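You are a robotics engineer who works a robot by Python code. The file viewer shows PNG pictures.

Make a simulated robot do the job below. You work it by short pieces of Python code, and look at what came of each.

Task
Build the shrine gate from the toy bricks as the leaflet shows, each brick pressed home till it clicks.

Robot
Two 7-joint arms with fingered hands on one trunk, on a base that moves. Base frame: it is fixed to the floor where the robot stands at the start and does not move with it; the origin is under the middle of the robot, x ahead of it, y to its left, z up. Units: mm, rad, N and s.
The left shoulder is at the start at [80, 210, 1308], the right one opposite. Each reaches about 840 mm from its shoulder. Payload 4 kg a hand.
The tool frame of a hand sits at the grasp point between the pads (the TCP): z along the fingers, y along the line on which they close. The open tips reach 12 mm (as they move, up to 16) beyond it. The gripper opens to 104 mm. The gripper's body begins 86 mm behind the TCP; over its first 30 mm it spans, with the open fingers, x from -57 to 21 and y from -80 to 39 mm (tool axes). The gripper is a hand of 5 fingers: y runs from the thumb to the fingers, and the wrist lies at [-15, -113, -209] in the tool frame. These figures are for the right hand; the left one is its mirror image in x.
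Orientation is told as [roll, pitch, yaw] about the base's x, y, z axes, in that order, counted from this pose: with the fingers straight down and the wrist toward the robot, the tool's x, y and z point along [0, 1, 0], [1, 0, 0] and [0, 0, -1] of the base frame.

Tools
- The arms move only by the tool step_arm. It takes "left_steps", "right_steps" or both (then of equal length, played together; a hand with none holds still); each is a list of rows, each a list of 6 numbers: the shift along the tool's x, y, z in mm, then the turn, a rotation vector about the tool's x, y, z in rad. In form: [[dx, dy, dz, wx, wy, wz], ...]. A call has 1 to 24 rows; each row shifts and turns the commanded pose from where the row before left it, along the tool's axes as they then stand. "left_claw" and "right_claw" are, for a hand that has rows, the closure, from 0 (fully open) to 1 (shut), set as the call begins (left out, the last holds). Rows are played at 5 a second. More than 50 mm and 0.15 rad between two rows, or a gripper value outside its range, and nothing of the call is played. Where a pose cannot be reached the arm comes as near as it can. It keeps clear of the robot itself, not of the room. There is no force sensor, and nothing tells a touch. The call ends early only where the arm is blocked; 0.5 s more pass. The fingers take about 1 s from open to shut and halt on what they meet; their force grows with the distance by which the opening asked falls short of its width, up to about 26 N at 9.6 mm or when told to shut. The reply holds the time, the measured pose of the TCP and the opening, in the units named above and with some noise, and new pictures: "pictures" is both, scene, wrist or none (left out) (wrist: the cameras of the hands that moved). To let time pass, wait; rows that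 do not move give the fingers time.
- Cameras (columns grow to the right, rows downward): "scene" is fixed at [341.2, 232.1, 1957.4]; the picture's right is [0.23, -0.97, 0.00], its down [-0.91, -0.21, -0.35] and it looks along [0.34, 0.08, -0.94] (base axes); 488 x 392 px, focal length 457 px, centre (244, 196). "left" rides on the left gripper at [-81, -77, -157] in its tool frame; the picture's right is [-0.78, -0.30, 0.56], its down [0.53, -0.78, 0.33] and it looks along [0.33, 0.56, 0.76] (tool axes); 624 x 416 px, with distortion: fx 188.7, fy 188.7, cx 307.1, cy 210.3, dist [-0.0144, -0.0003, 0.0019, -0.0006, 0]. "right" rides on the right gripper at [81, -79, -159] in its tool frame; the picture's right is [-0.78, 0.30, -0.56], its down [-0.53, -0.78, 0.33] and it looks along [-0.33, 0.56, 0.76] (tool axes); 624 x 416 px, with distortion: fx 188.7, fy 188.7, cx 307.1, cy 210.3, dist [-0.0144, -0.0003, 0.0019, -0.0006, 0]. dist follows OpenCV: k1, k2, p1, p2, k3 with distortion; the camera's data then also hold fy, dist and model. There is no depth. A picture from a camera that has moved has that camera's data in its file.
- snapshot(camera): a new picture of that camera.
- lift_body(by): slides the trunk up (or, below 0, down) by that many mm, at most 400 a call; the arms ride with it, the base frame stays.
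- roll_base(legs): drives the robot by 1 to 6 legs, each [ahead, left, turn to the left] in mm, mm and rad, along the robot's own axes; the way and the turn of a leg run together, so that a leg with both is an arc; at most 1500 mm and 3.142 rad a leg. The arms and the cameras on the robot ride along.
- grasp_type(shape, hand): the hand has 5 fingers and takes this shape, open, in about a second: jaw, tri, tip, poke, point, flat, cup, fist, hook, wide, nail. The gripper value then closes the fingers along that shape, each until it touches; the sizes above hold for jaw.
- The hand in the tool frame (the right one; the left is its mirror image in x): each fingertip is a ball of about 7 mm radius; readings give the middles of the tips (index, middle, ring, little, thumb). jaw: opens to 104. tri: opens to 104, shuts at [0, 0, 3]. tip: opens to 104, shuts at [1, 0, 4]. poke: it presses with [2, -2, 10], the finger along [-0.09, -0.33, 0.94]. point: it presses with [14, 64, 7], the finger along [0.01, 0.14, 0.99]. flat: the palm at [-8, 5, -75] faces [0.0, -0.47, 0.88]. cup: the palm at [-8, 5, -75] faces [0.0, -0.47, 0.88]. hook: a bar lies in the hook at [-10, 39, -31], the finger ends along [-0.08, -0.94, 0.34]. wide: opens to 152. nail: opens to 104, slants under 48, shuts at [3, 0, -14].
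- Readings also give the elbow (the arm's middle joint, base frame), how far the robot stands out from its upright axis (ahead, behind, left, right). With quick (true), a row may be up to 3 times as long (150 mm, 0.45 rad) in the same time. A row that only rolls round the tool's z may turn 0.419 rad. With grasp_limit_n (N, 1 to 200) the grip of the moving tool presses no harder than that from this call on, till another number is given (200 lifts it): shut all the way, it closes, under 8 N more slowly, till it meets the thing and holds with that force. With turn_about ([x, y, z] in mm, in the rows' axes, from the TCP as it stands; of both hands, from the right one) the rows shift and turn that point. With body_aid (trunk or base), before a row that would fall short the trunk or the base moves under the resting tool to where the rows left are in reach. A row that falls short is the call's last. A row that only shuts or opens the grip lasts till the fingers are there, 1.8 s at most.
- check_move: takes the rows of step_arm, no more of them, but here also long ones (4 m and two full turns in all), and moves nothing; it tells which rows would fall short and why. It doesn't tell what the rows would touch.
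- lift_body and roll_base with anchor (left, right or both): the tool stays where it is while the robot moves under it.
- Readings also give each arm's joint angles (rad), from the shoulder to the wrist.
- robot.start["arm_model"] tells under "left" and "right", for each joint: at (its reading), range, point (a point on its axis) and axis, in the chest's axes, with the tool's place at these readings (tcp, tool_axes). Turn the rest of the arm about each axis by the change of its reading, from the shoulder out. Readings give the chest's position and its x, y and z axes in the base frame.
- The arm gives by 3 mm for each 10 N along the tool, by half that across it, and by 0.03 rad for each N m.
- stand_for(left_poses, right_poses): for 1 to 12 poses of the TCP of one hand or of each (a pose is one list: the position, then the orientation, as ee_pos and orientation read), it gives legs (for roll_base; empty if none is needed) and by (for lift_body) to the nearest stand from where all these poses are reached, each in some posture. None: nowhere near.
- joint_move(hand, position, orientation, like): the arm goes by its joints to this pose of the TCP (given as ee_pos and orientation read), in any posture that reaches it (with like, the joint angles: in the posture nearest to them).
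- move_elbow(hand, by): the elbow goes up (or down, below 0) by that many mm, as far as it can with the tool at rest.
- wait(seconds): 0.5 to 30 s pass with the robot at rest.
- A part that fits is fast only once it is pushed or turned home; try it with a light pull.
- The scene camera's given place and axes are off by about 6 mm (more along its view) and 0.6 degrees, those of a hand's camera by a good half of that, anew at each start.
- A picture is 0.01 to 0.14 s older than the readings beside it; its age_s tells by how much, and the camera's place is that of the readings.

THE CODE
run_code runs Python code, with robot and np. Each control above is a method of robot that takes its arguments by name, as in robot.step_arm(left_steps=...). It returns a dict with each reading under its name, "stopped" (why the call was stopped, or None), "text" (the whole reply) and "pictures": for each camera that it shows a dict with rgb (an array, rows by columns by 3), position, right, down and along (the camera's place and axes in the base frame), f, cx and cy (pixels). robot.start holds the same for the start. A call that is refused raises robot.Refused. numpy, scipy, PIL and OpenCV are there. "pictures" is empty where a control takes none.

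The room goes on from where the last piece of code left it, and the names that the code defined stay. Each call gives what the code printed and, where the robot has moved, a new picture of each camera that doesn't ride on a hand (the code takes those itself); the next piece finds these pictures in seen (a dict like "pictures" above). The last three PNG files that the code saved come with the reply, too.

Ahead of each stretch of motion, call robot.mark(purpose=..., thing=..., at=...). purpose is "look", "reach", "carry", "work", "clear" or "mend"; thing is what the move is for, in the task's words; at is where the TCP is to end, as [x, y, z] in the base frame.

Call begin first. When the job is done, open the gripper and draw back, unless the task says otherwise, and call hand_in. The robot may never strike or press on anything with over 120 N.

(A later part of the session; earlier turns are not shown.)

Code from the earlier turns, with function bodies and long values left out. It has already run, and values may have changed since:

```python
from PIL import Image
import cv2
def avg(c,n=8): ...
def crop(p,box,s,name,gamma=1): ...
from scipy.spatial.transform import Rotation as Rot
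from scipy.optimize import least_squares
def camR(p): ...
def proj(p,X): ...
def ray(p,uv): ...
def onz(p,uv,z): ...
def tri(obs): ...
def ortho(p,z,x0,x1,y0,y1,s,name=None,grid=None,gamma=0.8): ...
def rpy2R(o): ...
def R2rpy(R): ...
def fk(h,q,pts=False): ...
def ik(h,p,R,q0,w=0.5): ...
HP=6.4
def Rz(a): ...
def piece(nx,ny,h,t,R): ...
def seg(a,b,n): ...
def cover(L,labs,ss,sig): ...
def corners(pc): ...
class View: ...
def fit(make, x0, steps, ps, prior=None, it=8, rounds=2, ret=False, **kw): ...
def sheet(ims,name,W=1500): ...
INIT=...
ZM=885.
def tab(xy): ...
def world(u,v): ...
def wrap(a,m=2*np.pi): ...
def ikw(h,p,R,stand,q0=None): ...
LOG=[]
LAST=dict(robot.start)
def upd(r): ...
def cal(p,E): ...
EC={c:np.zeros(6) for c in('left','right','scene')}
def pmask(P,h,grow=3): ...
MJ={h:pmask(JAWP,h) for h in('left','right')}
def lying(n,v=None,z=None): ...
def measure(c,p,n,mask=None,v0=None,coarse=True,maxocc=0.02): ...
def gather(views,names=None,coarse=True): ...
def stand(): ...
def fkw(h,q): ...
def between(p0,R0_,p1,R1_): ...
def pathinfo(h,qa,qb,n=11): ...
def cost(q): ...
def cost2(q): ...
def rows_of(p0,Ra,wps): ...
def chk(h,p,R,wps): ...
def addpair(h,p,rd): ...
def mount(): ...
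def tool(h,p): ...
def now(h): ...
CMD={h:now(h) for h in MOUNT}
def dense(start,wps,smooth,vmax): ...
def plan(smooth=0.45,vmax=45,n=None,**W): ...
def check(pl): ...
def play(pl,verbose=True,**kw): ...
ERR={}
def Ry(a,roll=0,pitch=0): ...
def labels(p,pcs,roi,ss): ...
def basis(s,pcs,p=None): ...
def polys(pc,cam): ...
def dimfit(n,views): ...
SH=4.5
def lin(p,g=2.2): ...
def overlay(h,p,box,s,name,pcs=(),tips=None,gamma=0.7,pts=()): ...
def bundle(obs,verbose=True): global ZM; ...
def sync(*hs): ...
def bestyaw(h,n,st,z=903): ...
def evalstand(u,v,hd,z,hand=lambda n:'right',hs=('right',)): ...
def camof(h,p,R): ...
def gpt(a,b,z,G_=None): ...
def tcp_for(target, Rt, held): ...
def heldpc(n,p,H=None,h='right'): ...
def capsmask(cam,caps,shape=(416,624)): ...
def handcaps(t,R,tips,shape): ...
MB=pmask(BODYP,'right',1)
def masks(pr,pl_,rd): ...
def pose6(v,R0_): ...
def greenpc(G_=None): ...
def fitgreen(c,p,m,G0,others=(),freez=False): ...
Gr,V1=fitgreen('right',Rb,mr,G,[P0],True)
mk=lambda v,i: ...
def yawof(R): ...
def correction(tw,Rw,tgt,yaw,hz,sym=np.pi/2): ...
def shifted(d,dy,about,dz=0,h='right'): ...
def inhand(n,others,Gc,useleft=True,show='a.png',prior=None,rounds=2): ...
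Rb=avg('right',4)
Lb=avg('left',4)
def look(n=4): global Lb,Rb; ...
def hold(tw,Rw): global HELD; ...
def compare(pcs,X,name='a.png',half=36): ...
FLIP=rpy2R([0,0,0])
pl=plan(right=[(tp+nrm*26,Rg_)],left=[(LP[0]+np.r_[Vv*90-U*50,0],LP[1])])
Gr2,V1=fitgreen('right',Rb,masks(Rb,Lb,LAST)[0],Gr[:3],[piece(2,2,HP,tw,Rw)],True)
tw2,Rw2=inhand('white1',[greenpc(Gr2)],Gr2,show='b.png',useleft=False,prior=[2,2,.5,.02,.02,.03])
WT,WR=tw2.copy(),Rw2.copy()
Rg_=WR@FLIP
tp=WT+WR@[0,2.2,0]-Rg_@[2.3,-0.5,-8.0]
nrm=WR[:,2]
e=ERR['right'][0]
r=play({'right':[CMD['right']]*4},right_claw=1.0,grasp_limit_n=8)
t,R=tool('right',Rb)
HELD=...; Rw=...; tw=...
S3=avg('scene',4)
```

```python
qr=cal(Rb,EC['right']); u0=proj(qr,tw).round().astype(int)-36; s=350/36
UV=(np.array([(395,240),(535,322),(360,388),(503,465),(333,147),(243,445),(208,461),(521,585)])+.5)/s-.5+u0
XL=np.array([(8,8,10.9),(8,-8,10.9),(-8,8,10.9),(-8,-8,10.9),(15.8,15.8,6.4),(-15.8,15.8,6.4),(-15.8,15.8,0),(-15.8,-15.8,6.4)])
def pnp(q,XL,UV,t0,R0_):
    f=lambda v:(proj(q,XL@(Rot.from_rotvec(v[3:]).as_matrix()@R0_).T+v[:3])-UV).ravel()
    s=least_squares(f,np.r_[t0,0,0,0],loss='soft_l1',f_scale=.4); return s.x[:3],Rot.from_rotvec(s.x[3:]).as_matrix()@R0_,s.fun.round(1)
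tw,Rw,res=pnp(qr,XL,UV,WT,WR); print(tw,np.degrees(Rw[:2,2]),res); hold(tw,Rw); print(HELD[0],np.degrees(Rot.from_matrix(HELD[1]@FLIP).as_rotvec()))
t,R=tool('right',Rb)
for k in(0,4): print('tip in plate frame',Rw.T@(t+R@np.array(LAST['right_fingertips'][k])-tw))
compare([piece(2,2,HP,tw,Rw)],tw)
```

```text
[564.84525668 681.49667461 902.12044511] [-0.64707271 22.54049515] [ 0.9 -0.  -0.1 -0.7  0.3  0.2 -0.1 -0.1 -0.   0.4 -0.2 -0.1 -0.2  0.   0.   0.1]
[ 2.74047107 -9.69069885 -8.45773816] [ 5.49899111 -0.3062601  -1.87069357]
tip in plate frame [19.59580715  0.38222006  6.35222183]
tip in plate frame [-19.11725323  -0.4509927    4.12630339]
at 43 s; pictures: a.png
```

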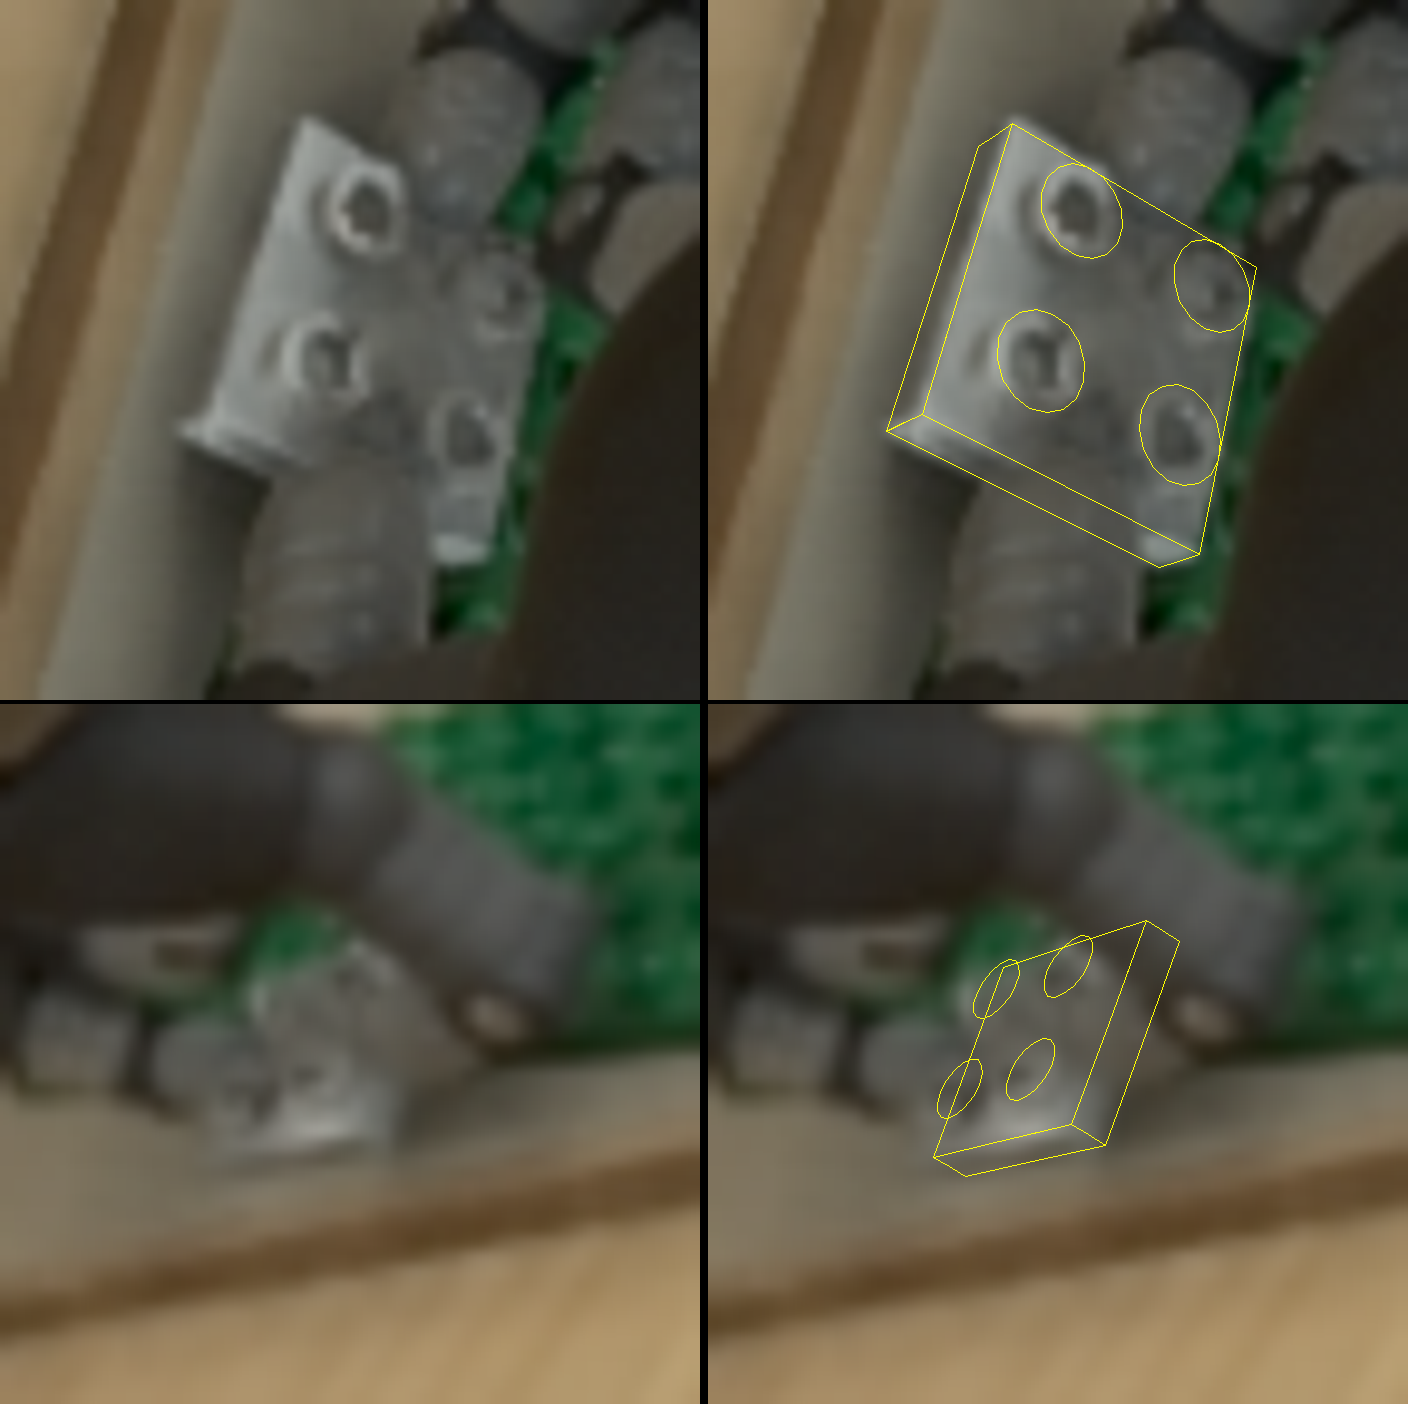

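```python
G=np.array([580.7,631.3,0.1240])
tp,Rt=tcp_for(gpt(0,32,ZM+HP+SH+12),Rz(G[2]),HELD)
print(np.degrees(R2rpy(Rt)))
robot.mark(purpose='carry',thing='white plate',at=(tp-[0,0,12]).tolist())
p,R=CMD['right']
pl=plan(right=[(p+nrm*14,R,7),(p+nrm*14+[0,0,16],R,15),(tp+[0,0,6],Rt,20),(tp,Rt,8)])
pl['left']=[CMD['left']]*len(pl['right']); del pl['left']
r=play(pl); print(r['right_fingertips'])
look()
Gr2,V1=fitgreen('right',Rb,masks(Rb,Lb,LAST)[0],G,[heldpc('white1',Rb)],True); print(Gr2)
P0=heldpc('white1',Rb); P0['col']=(255,0,255)
tw,Rw=inhand('white1',[greenpc(Gr2)],Gr2,show='b.png',prior=[3,3,3,.1,.1,.1])
compare([P0,piece(2,2,HP,tw,Rw)],tw)
```

```text
[ 0.39725501 -5.49296585  5.21348426]
t45.0 right at [584.97 659.94 911.22] rpy [ 0.23 -5.29  5.42] err [-2.43 -1.39  0.42] [-0.18  0.19  0.19] w 12.6 q [-0.94  0.76  0.91  1.09 -1.21 -1.2   1.08]
["right joints allow a turn about the tool's z of: [1.047, -2.967]"]
[[6.8, 11.4, -10.5], [-7.9, -1.9, -59.4], [-24.9, -4.0, -66.1], [-36.2, -5.6, -69.8], [2.0, -22.2, -14.5]]
[579.1824065  630.9878577    0.12513397  -0.5835298 ]
white1 at [576.33 664.73 920.49] normal [  2.8 -11.1] yaw 13.09 moved [1.99 3.08 1.73] [11.5  2.   5.8]
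at 45 s; pictures: scene, b.png, a.png
```

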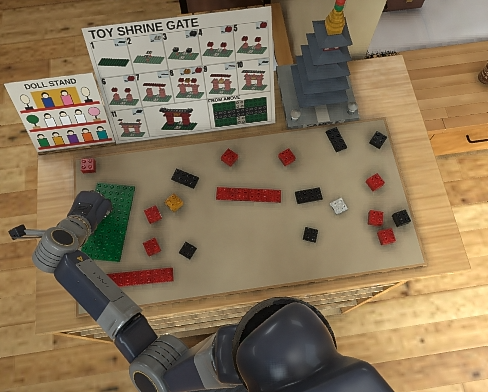

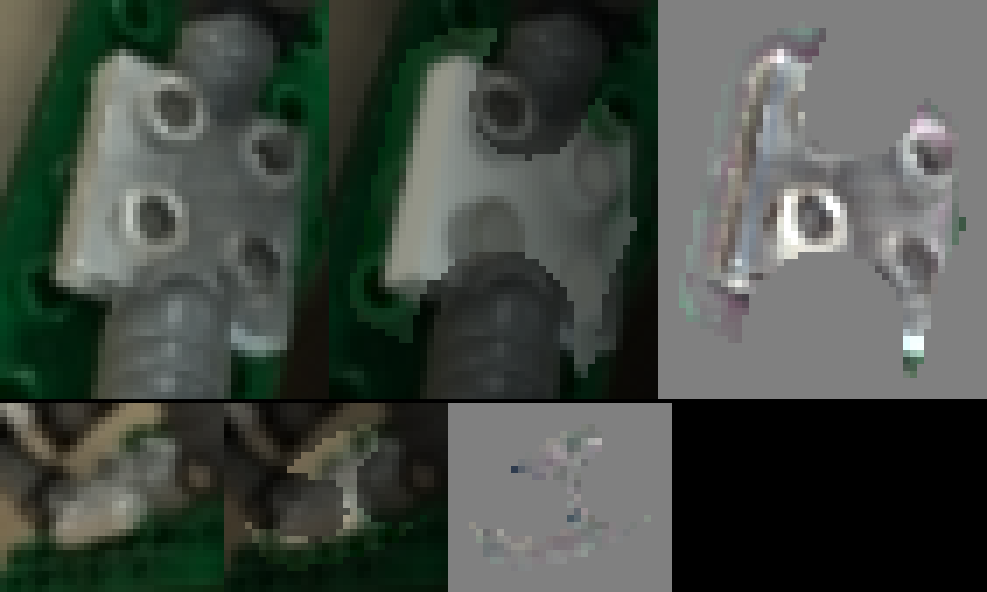

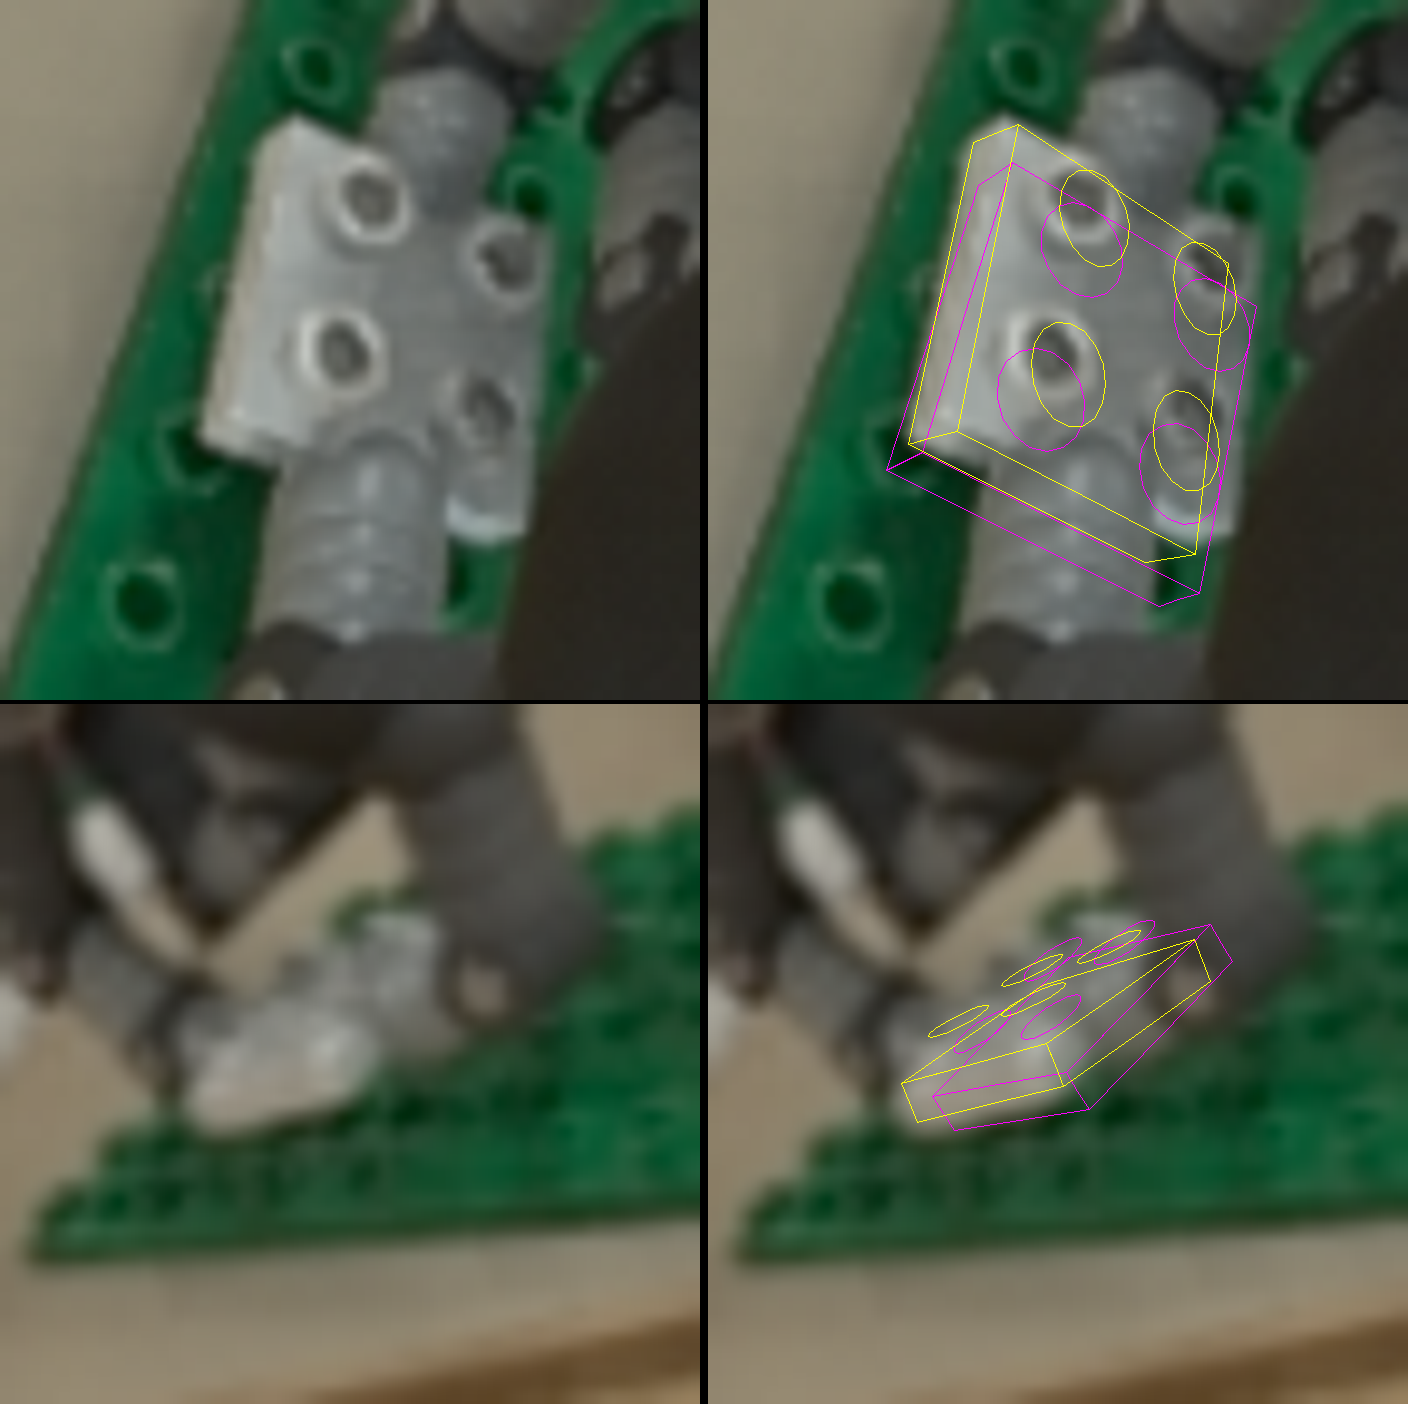

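```python
qr=cal(Rb,EC['right']); u0=proj(qr,tw).round().astype(int)-36; s=350/36
UV=(np.array([(370,198),(503,262),(343,352),(478,412),(295,118),(233,418),(198,437),(255,155),(558,228),(523,530)])+.5)/s-.5+u0
XL=np.array([(8,8,10.9),(8,-8,10.9),(-8,8,10.9),(-8,-8,10.9),(15.8,15.8,6.4),(-15.8,15.8,6.4),(-15.8,15.8,0),(15.8,15.8,0),(15.8,-15.8,6.4),(-15.8,-15.8,6.4)])
tw,Rw,res=pnp(qr,XL,UV,P0['t'],P0['R']); print(tw,np.degrees(Rw[:2,2]),np.degrees(yawof(Rw)),res); hold(tw,Rw); print(HELD[0],np.degrees(Rot.from_matrix(HELD[1]@FLIP).as_rotvec()))
t,R=tool('right',Rb)
for k in(0,4): print('tip in plate frame',Rw.T@(t+R@np.array(LAST['right_fingertips'][k])-tw))
compare([piece(2,2,HP,tw,Rw)],tw)
overlay('right',Rb,(250,190,370,310),8,'b.png',[],LAST['right_fingertips']);
```

```text
[578.91964872 663.17735515 920.23000213] [-0.00075641  3.7696334 ] 12.624382861821209 [ 0.   0.2  0.5 -0.2  0.1  0.   1.2 -0.2 -0.4  0.2 -0.4  0.  -0.1  0.1  0.7 -1.  -0.6  0.8 -0.1 -0.3]
[ 3.83345371 -4.86558793 -9.48333203] [ 5.88320709 -3.62657054 -7.357082  ]
tip in plate frame [16.30767844  0.74837194  2.81121413]
tip in plate frame [-17.86178885   0.17289815   3.15229395]
at 45 s; pictures: a.png, b.png
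```

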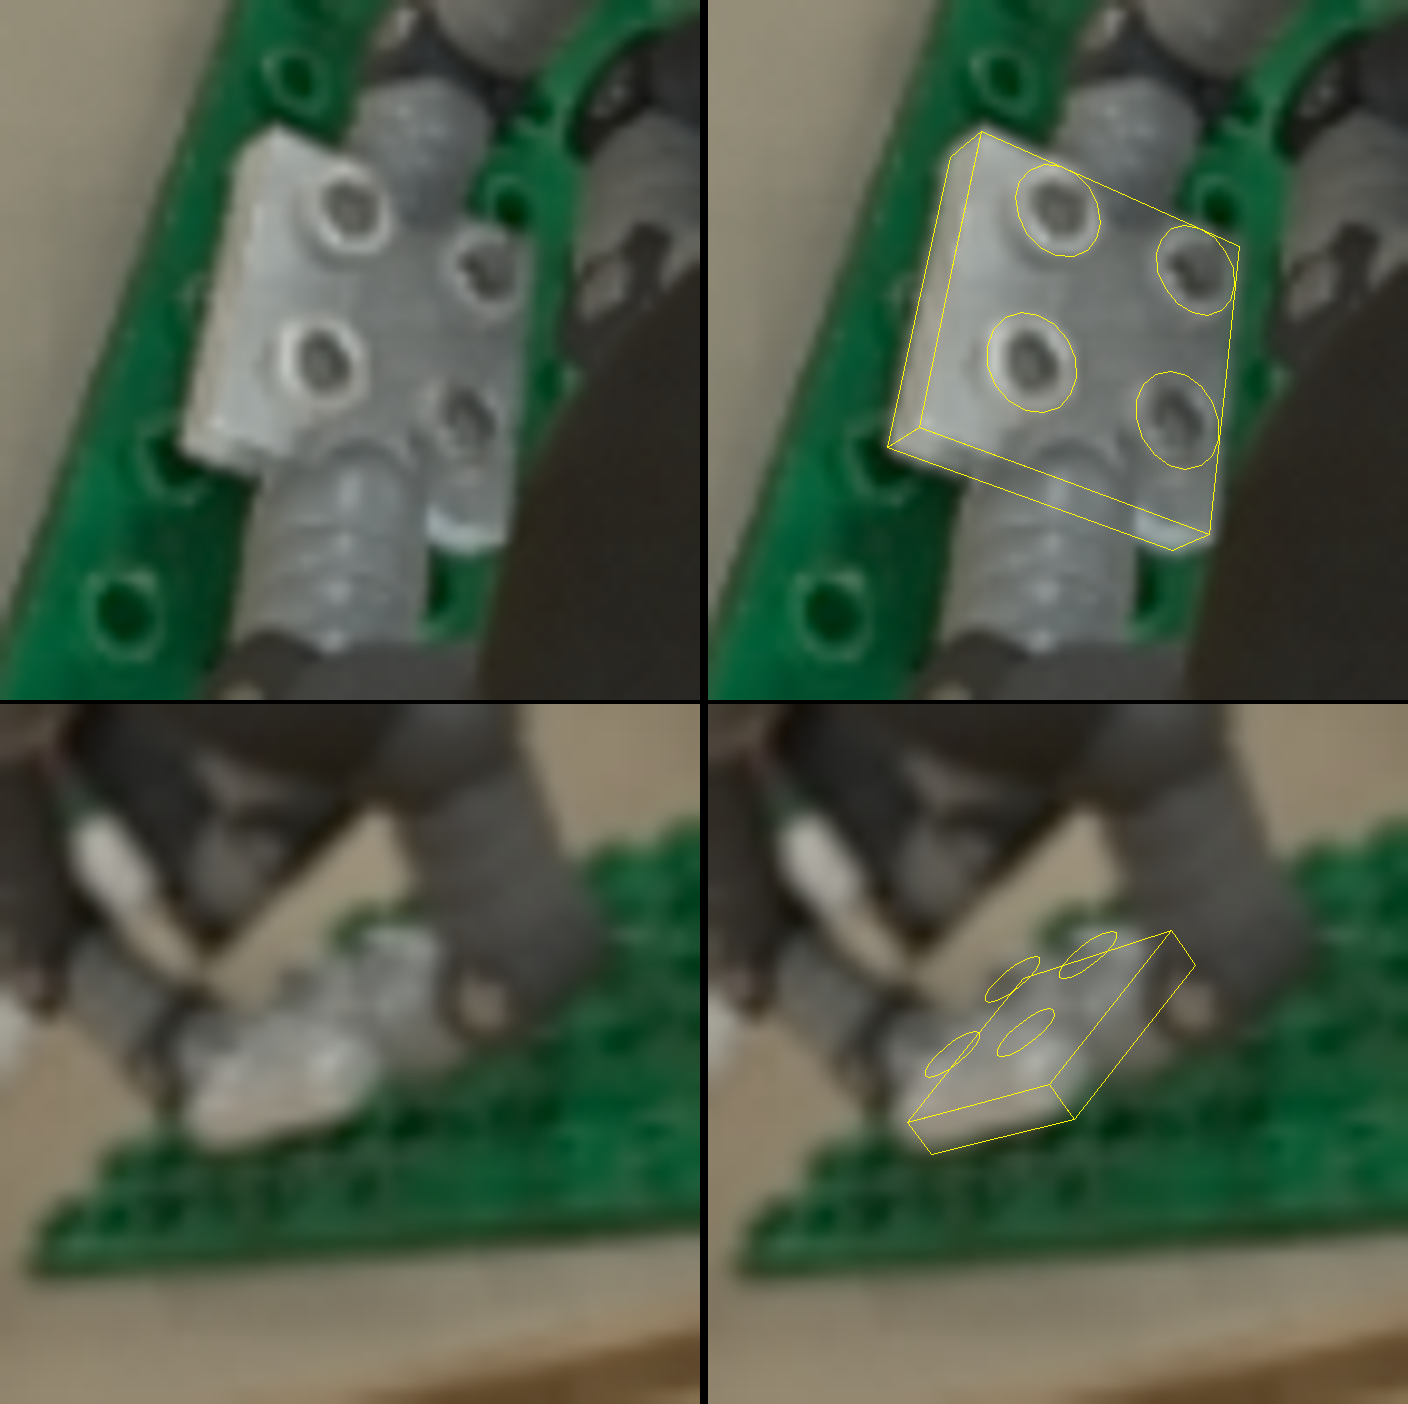

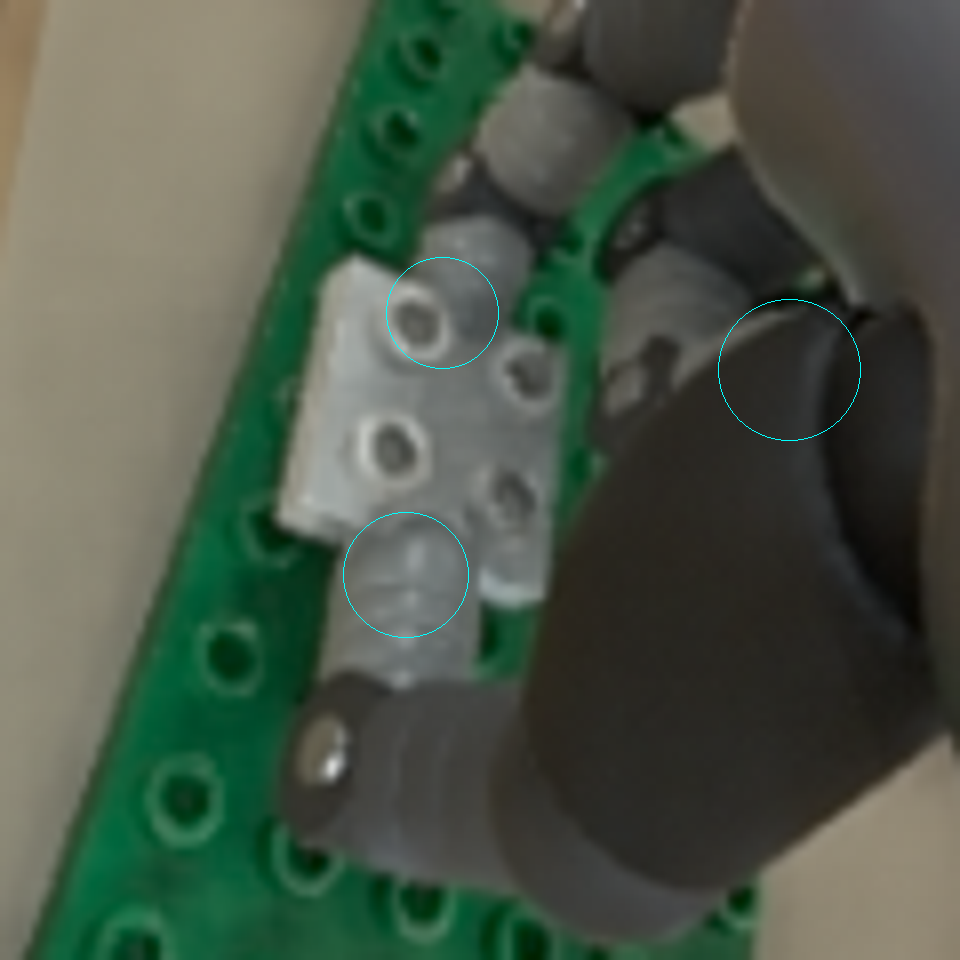

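```python
def moveto(tw,Rw,tgt,Rt,h='right',gain=1):
    # commanded pose that takes the held piece from (tw,Rw) to (tgt,Rt)
    p,R=CMD[h]; a=now(h)[0]; dR=Rot.from_rotvec(gain*Rot.from_matrix(Rt@Rw.T).as_rotvec()).as_matrix()
    return p+(tgt-tw)+(dR@(a-tw)-(a-tw)),dR@R
def alignR(Rw,yaw,sym=np.pi/2): y=yawof(Rw); return Rz(y+wrap(yaw-y,sym))
p1,R1_=moveto(tw,Rw,gpt(0,32,ZM+HP+SH+Gr2[3]+4,Gr2),alignR(Rw,Gr2[2]))
r=play({'right':[(p1+[0,0,7],R1_),(p1+[0,0,3],R1_),(p1,R1_)]}); print(r['right_fingertips'])
look()
Gr2,V1=fitgreen('right',Rb,masks(Rb,Lb,LAST)[0],Gr2[:3],[heldpc('white1',Rb)],True); print(Gr2)
P0=heldpc('white1',Rb); print(P0['t'],np.degrees(yawof(P0['R'])),gpt(0,32,0,Gr2))
tg=piece(2,2,HP,gpt(0,32,P0['t'][2],Gr2),Rz(Gr2[2])); tg['col']=(255,0,255)
compare([P0,tg],P0['t'])
```

```text
t45.9 right at [583.12 659.29 902.69] rpy [ 4.25 -5.67 -0.53] err [-0.27 -1.64  2.59] [0.07 0.15 0.09] w 11.8 q [-0.95  0.74  0.92  1.07 -1.22 -1.2   1.24]
["right joints allow a turn about the tool's z of: [1.047, -3.142]"]
[[7.9, 11.9, -10.5], [-7.9, -1.9, -59.4], [-24.9, -4.0, -66.1], [-36.2, -5.6, -69.8], [3.0, -22.8, -14.1]]
[580.8852478  631.30020277   0.12588206   1.52892356]
[577.34373805 662.46323333 911.9057916 ] 7.052379681214408 [576.86765214 663.04699671   0.        ]
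at 46 s; pictures: scene, a.png
```

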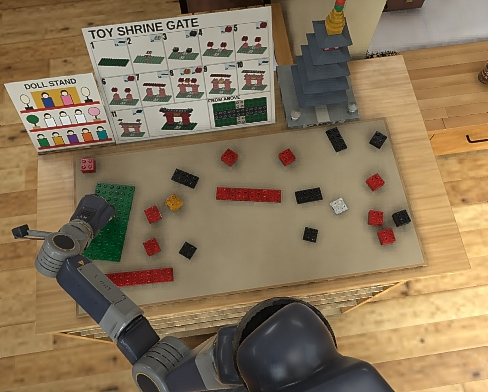

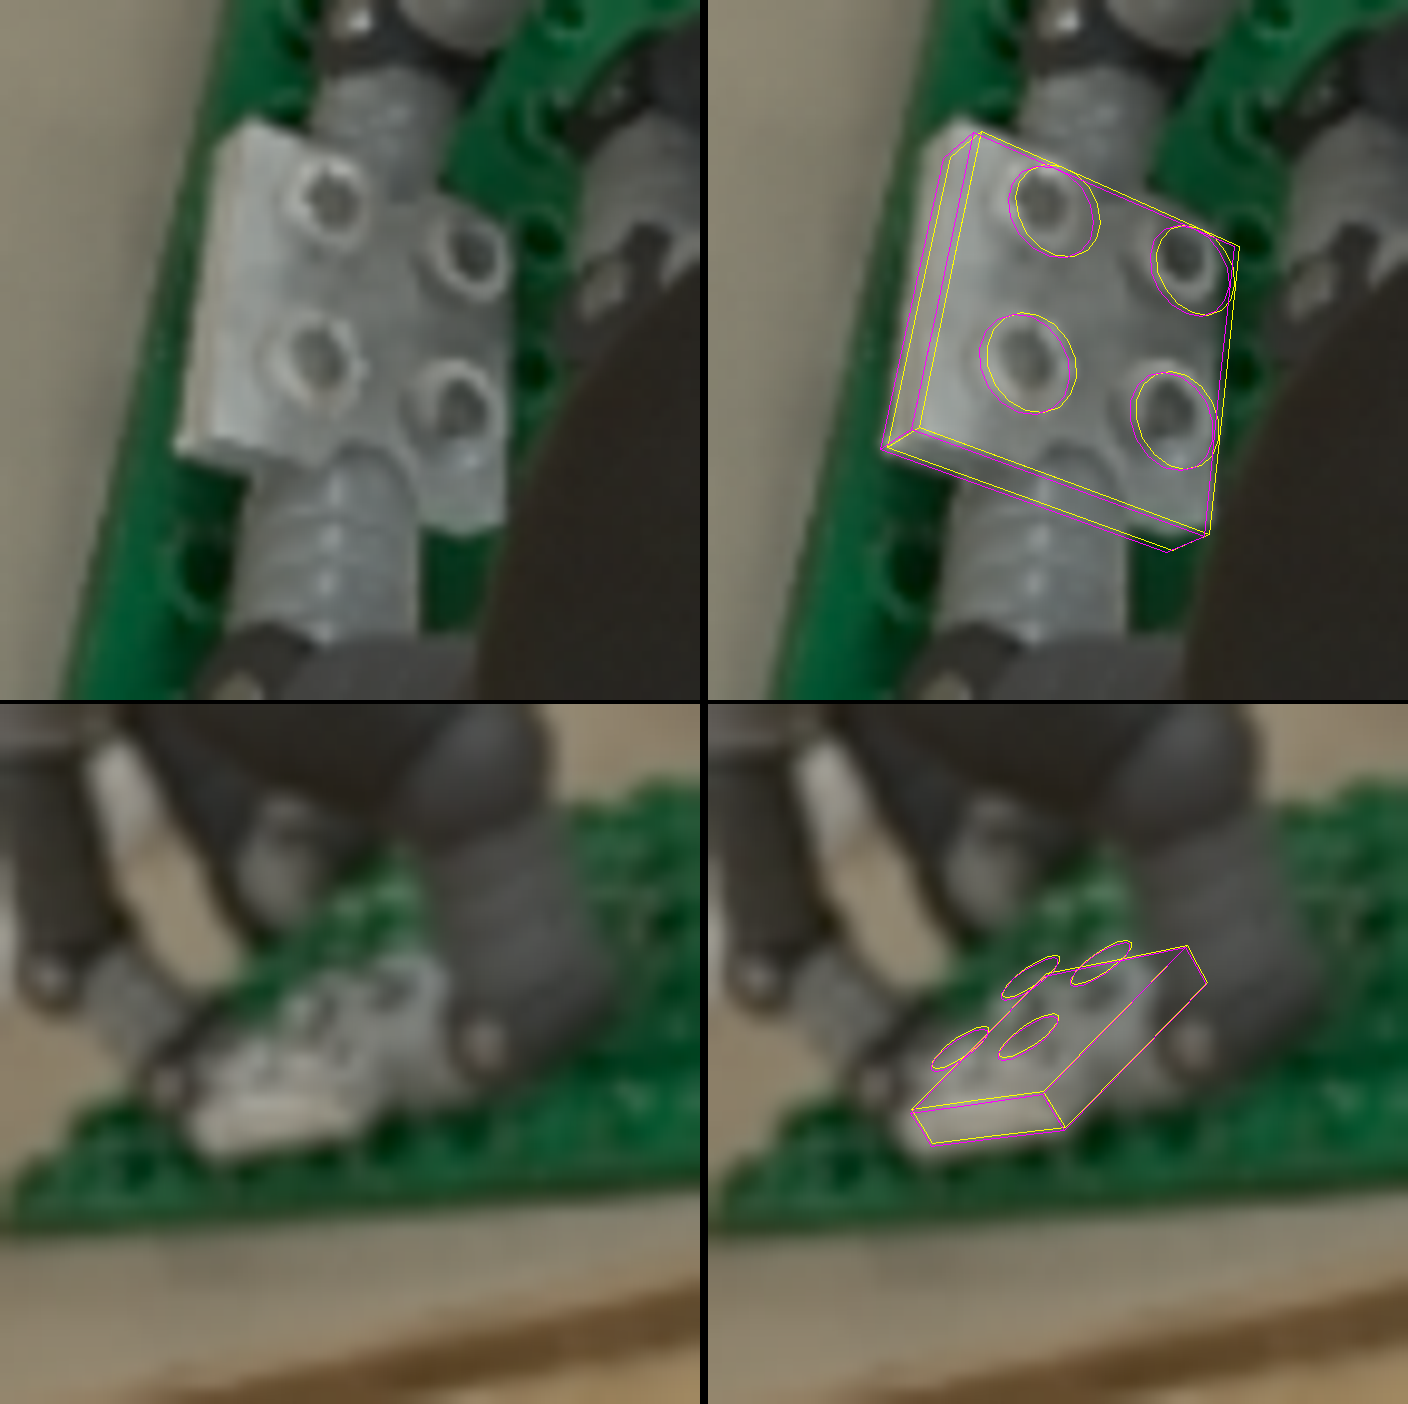

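```python
def sil(q,pc,shape=(416,624)):
    a=pc['nx']*8-.3;b=pc['ny']*8-.3; X=np.array([[i*a,j*b,k] for i in(-1,1) for j in(-1,1) for k in(0,pc['h'])])@pc['R'].T+pc['t']
    M=np.zeros(shape,np.uint8); cv2.fillConvexPoly(M,cv2.convexHull((proj(q,X)*4).round().astype(np.int32)),1,cv2.LINE_8,2); return M
def masks2(pc):
    t,R=tool('right',Rb); C=handcaps(t,R,LAST['right_fingertips'],LAST['right_shape']); out=[]
    for h,p,M0 in(('right',Rb,MB),('left',Lb,MJ['left'])):
        q=cal(p,EC[h]); c=pc['t']+pc['R'][:,2]*pc['h']/2; v=q['position']-c; v[2]=0
        near=[k for k in C if (k[0]-c)@v>0]; far=[k for k in C if (k[0]-c)@v<=0]
        S=cv2.erode(sil(q,pc),np.ones((3,3),np.uint8))>0
        out.append(M0|capsmask(q,near)|(capsmask(q,far)&~S))
    return out
def inhand(n,others,useleft=True,show='a.png',prior=None,rounds=2,P0=None,starts=None,verbose=True):
    P0=P0 or heldpc(n,Rb); qr=cal(lin(Rb,1.3),EC['right']); ql=cal(lin(Lb,1.3),EC['left'])
    ql['position']=ql['position']+LOFF; mr,ml=masks2(P0)
    mk=lambda v,i:(others+[piece(*INIT[n][:3],*pose6(v,P0['R']))],None); x0=np.r_[P0['t'],0,0,0]; k=2/INIT[n][0]
    def vs(mr,ml): return [(qr,dict(mask=mr,sig=.6))]+([(ql,dict(mask=ml,sig=.85))] if useleft else [])
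    kw=dict(focus=[len(others)],pad=4,sc=15,prior=(x0,prior or [3,3,3,.1,.1,.1]),ss=5); st=[.4,.4,.4,.03,.03*k,.02*k] if False else [.4,.4,.4,.02,.02,.02*k]
    V0=[View(p,mk(x0,0)[0],focus=kw['focus'],pad=7,sc=15,ss=4,**o) for p,o in vs(mr,ml)]; V0=[v for v in V0 if v.n>=30]
    def score(x):
        for v in V0: v.w=np.ones(v.n); v.prep(mk(x,0)[0])
        return sum(v.cost for v in V0)
    R=tool('right',Rb)[1]
    cand=[x0+np.r_[R@s,0,0,0] for s in (starts if starts is not None else [(a,b,0) for a in(-3,-1.5,0,1.5,3) for b in(-3,-1.5,0,1.5,3)])]
    x=min(cand,key=score)
    for rd in range(rounds):
        mr,ml=masks2(piece(*INIT[n][:3],*pose6(x,P0['R'])))
        x,sd,V=fit(mk,x,st,vs(mr,ml),rounds=1,it=7,**kw)
    tw,Rw=pose6(x,P0['R'])
    if verbose: print(n,'at',tw.round(2),'normal',np.degrees(Rw[:2,2]).round(1),'yaw %.2f'%np.degrees(yawof(Rw)),'moved',(x-x0)[:3].round(2),np.degrees(x[3:]).round(1),'rms',[round(v.rms,1) for v in V],'sd',sd[:3].round(2))
    if show: sheet([v.show(7 if k==1 else 3) for v in V],show)
    return tw,Rw
def gworld(Gx): pc=greenpc(Gx); pc['t'][2]+=Gx[3]; return pc
def leftoffset(Gx,others):
    # shift of the left camera that makes it agree with the right one on the green plate
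    global LOFF
    LOFF=np.zeros(3); m=masks2(others[-1])[1]; Gl,V=fitgreen('left',Lb,m,Gx[:3],others,True); LOFF=np.r_[Gx[:2]-Gl[:2],Gx[3]-Gl[3]]; return Gl,V
Gl,V=leftoffset(Gr2,[P0]); print(Gl,LOFF)
tw,Rw=inhand('white1',[gworld(Gr2)],useleft=False,show=None)
tw,Rw=inhand('white1',[gworld(Gr2)],useleft=True,show='a.png')
print(correction(tw,Rw,gpt(0,32,0,Gr2),Gr2[2],3),'over studs',tw[2]-(ZM+Gr2[3]+HP+SH))
Image.fromarray(V.show(4)).save('b.png')
```

```text
[582.71496304 630.03833075   0.12827432  -0.72995825] [-1.82971524  1.26187203  2.25888182]
white1 at [577.48 664.42 912.7 ] normal [-0.6 -2.3] yaw 11.83 moved [0.14 1.96 0.8 ] [ 2.  -0.6  4.8] rms [5.2] sd [0.2  0.11 0.25]
white1 at [576.86 664.91 913.86] normal [-0.6 -2.7] yaw 12.14 moved [-0.49  2.45  1.95] [ 2.4 -0.7  5.1] rms [5.3, 3.5] sd [0.13 0.09 0.2 ]
(array([ 0.04051833, -1.72711246]), np.float64(-0.08595753115990257), array([576.82713381, 664.77410917, 916.85720681])) over studs 6.020606760569308
at 46 s; pictures: a.png, b.png
```

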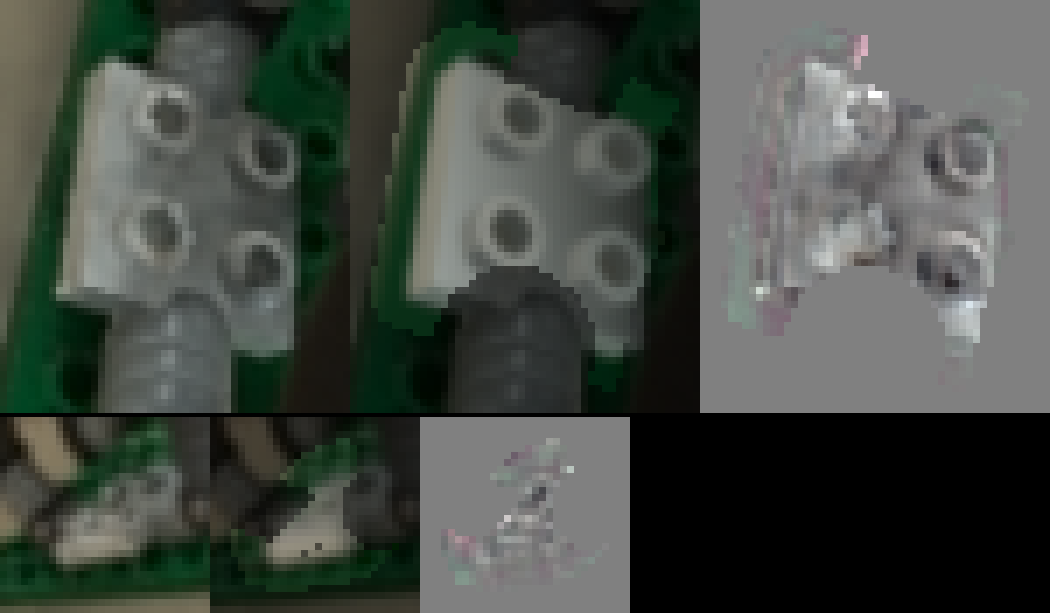

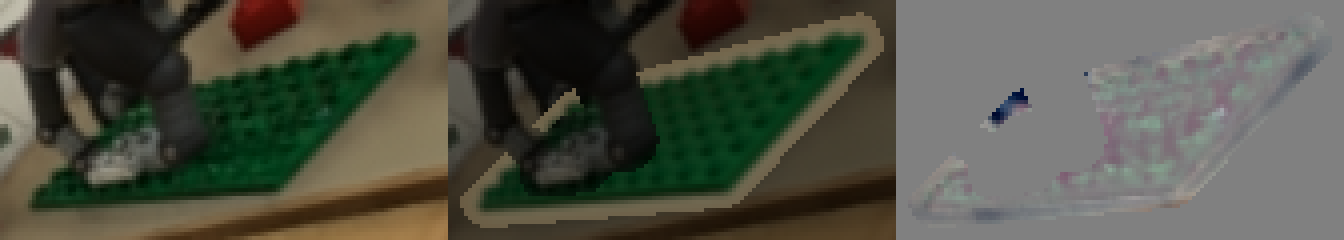

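```python
tw=(tw+np.array([577.48,664.42,912.7]))/2; hold(tw,Rw)
p1,R1_=moveto(tw,Rw,gpt(0,32,tw[2],Gr2),alignR(Rw,Gr2[2]),gain=0.8)
r=play({'right':[(p1+[0,0,2.5],R1_),(p1+[0,0,2.5],R1_),(p1,R1_)]},right_claw=0.745,grasp_limit_n=200); print(r['right_fingertips'])
def site(n,others=(),useleft=False,show='a.png',**kw):
    global Gr2,tw,Rw,LOFF
    look(); P0=heldpc(n,Rb)
    Gr2,V1=fitgreen('right',Rb,masks2(P0)[0],Gr2[:3],list(others)+[P0],True); print('green',Gr2.round(3))
    LOFF=np.zeros(3)
    if useleft: leftoffset(Gr2,list(others)+[P0]); print('LOFF',LOFF.round(2))
    tw,Rw=inhand(n,[gworld(Gr2)],useleft=useleft,show=show,**kw); hold(tw,Rw)
    print('in green frame',(Rz(-Gr2[2])@(tw-gworld(Gr2)['t'])).round(2),'yaw %.2f'%np.degrees(wrap(yawof(Rw)-Gr2[2],np.pi/2)))
    t,R=tool('right',Rb); print('tips in piece',[(Rw.T@(t+R@np.array(LAST['right_fingertips'][k])-tw)).round(1) for k in ((0,4) if LAST['right_shape']=='nail' else (0,1,4))])
site('white1'); compare([piece(2,2,HP,tw,Rw)],tw,'b.png')
```

```text
t47.1 right at [581.18 656.94 900.71] rpy [ 2.21 -5.58 -4.14] err [-1.41 -1.59  0.45] [ 0.17 -0.22  0.22] w 26.1 q [-0.92  0.78  0.9   1.   -1.28 -1.26  1.3 ]
["right joints allow a turn about the tool's z of: [0.873, -3.142]"]
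[[2.3, 21.5, -13.7], [-9.1, -3.9, -46.7], [-25.0, -6.5, -56.2], [-37.5, -9.0, -62.1], [1.6, -21.6, -15.5]]
green [579.837 630.524   0.126  -0.187]
white1 at [569.85 662.49 911.98] normal [ 2.9 -0.4] yaw 4.42 moved [-5.8  -0.58  0.86] [-0.3  3.4 -3.9] rms [1.9] sd [0.72 0.61 1.08]
in green frame [-5.89 32.97 16.75] yaw -2.80
tips in piece [array([30.7, -7.6,  6.2]), array([-11.8,  -2. ,   1.5])]
at 47 s; pictures: scene, a.png, b.png
```

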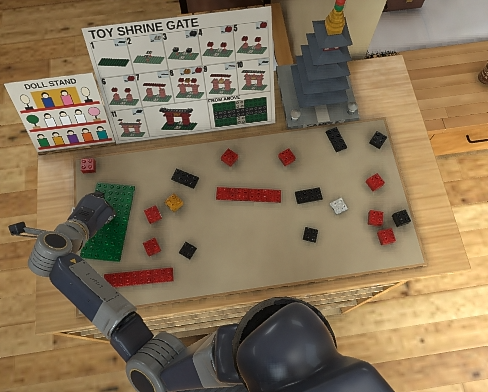

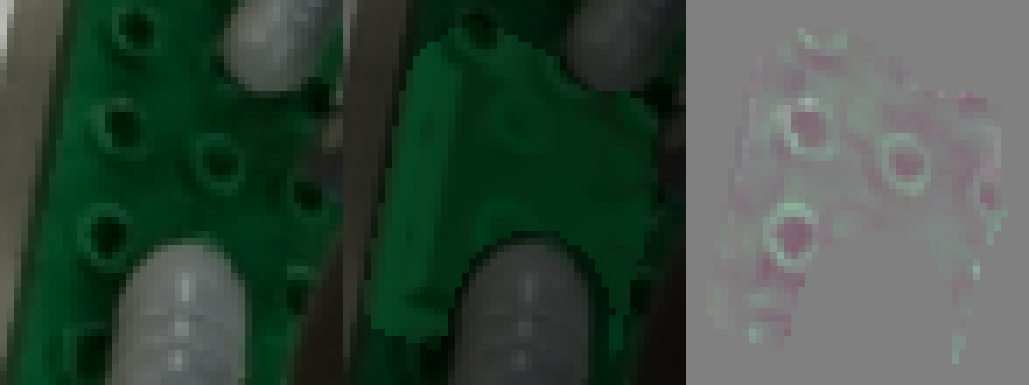

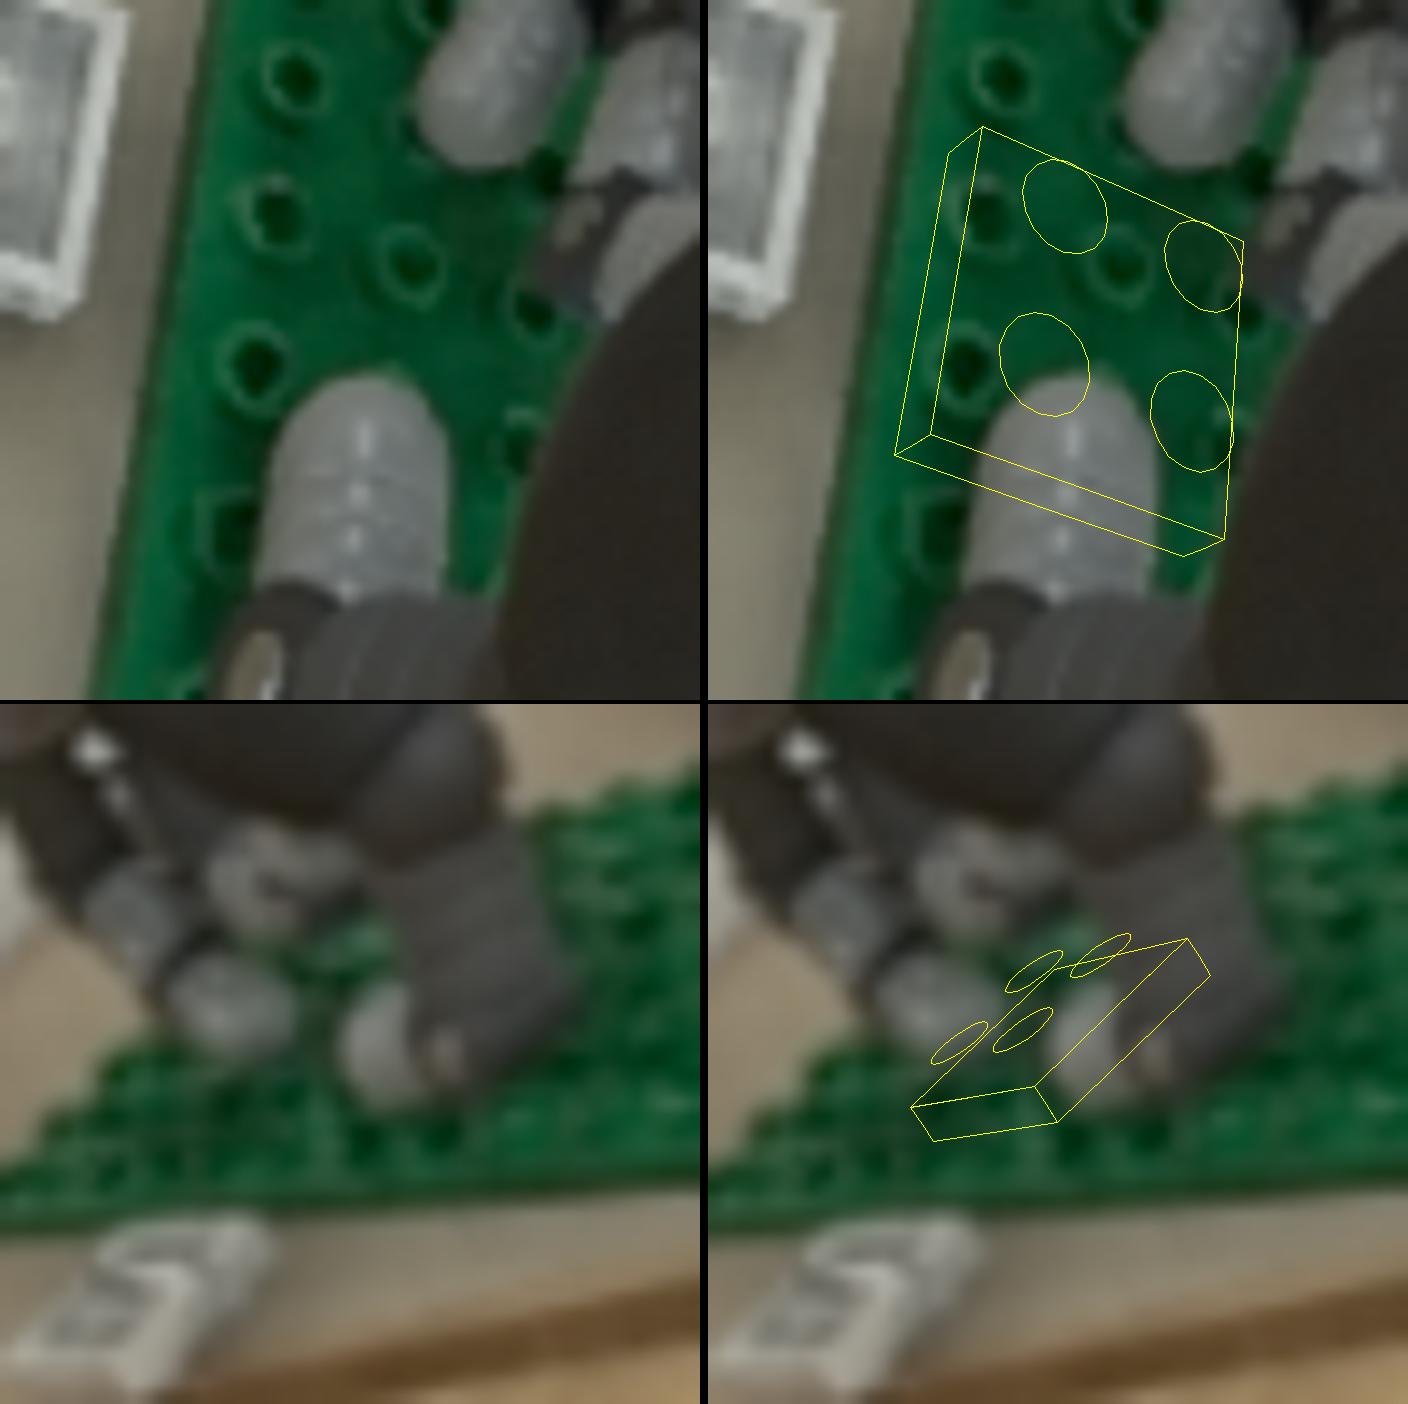

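```python
overlay('right',Rb,(170,120,400,340),6,'a.png',[],LAST['right_fingertips']); crop(Lb,(300,90,430,190),10,'b.png',0.7)
S3=avg('scene',4); crop(S3,(35,170,125,260),10,'c.png',0.6)
print(LOG[-1]['text'])
```

```text
time: 47.1
left_ee_pos: [379.8, 876.9, 952.2]
left_orientation: [-0.004, -0.499, -0.355]
left_grip_width: 103.1
left_shape: tri
left_fingertips: [[-9.5, 57.9, 4.2], [8.7, 59.0, 3.5], [25.1, -7.8, -55.2], [37.1, -9.3, -61.5], [-0.6, -60.7, 2.1]]
left_joint angles: [0.258, 0.988, 0.511, 0.415, 0.693, -1.613, -1.822]
left_elbow: [143.7, 663.2, 1127.5]
right_ee_pos: [581.7, 659.1, 899.3]
right_orientation: [0.04, -0.098, -0.071]
right_grip_width: 26.1
right_shape: nail
right_fingertips: [[2.3, 21.5, -13.7], [-9.1, -3.9, -46.7], [-25.0, -6.5, -56.2], [-37.5, -9.0, -62.1], [1.6, -21.6, -15.5]]
right_joint angles: [-0.922, 0.78, 0.901, 1.0, -1.281, -1.26, 1.304]
right_elbow: [298.2, 381.6, 1084.9]
right joints allow a turn about the tool's z of: [0.873, -3.142]
trunk travel left (down, up): [-684.0, 156.0]
robot x, y, heading: [151.4, 256.2, 0.899]
stands out: [682.0, 270.0, 458.0, 300.0]
chest position: [152.9, 259.1, 1307.4]
chest axes: [[0.6225, 0.7826, -0.0031], [-0.7826, 0.6225, -0.0011], [0.0011, 0.0031, 1.0]]
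at 47 s; pictures: a.png, b.png, c.png
```

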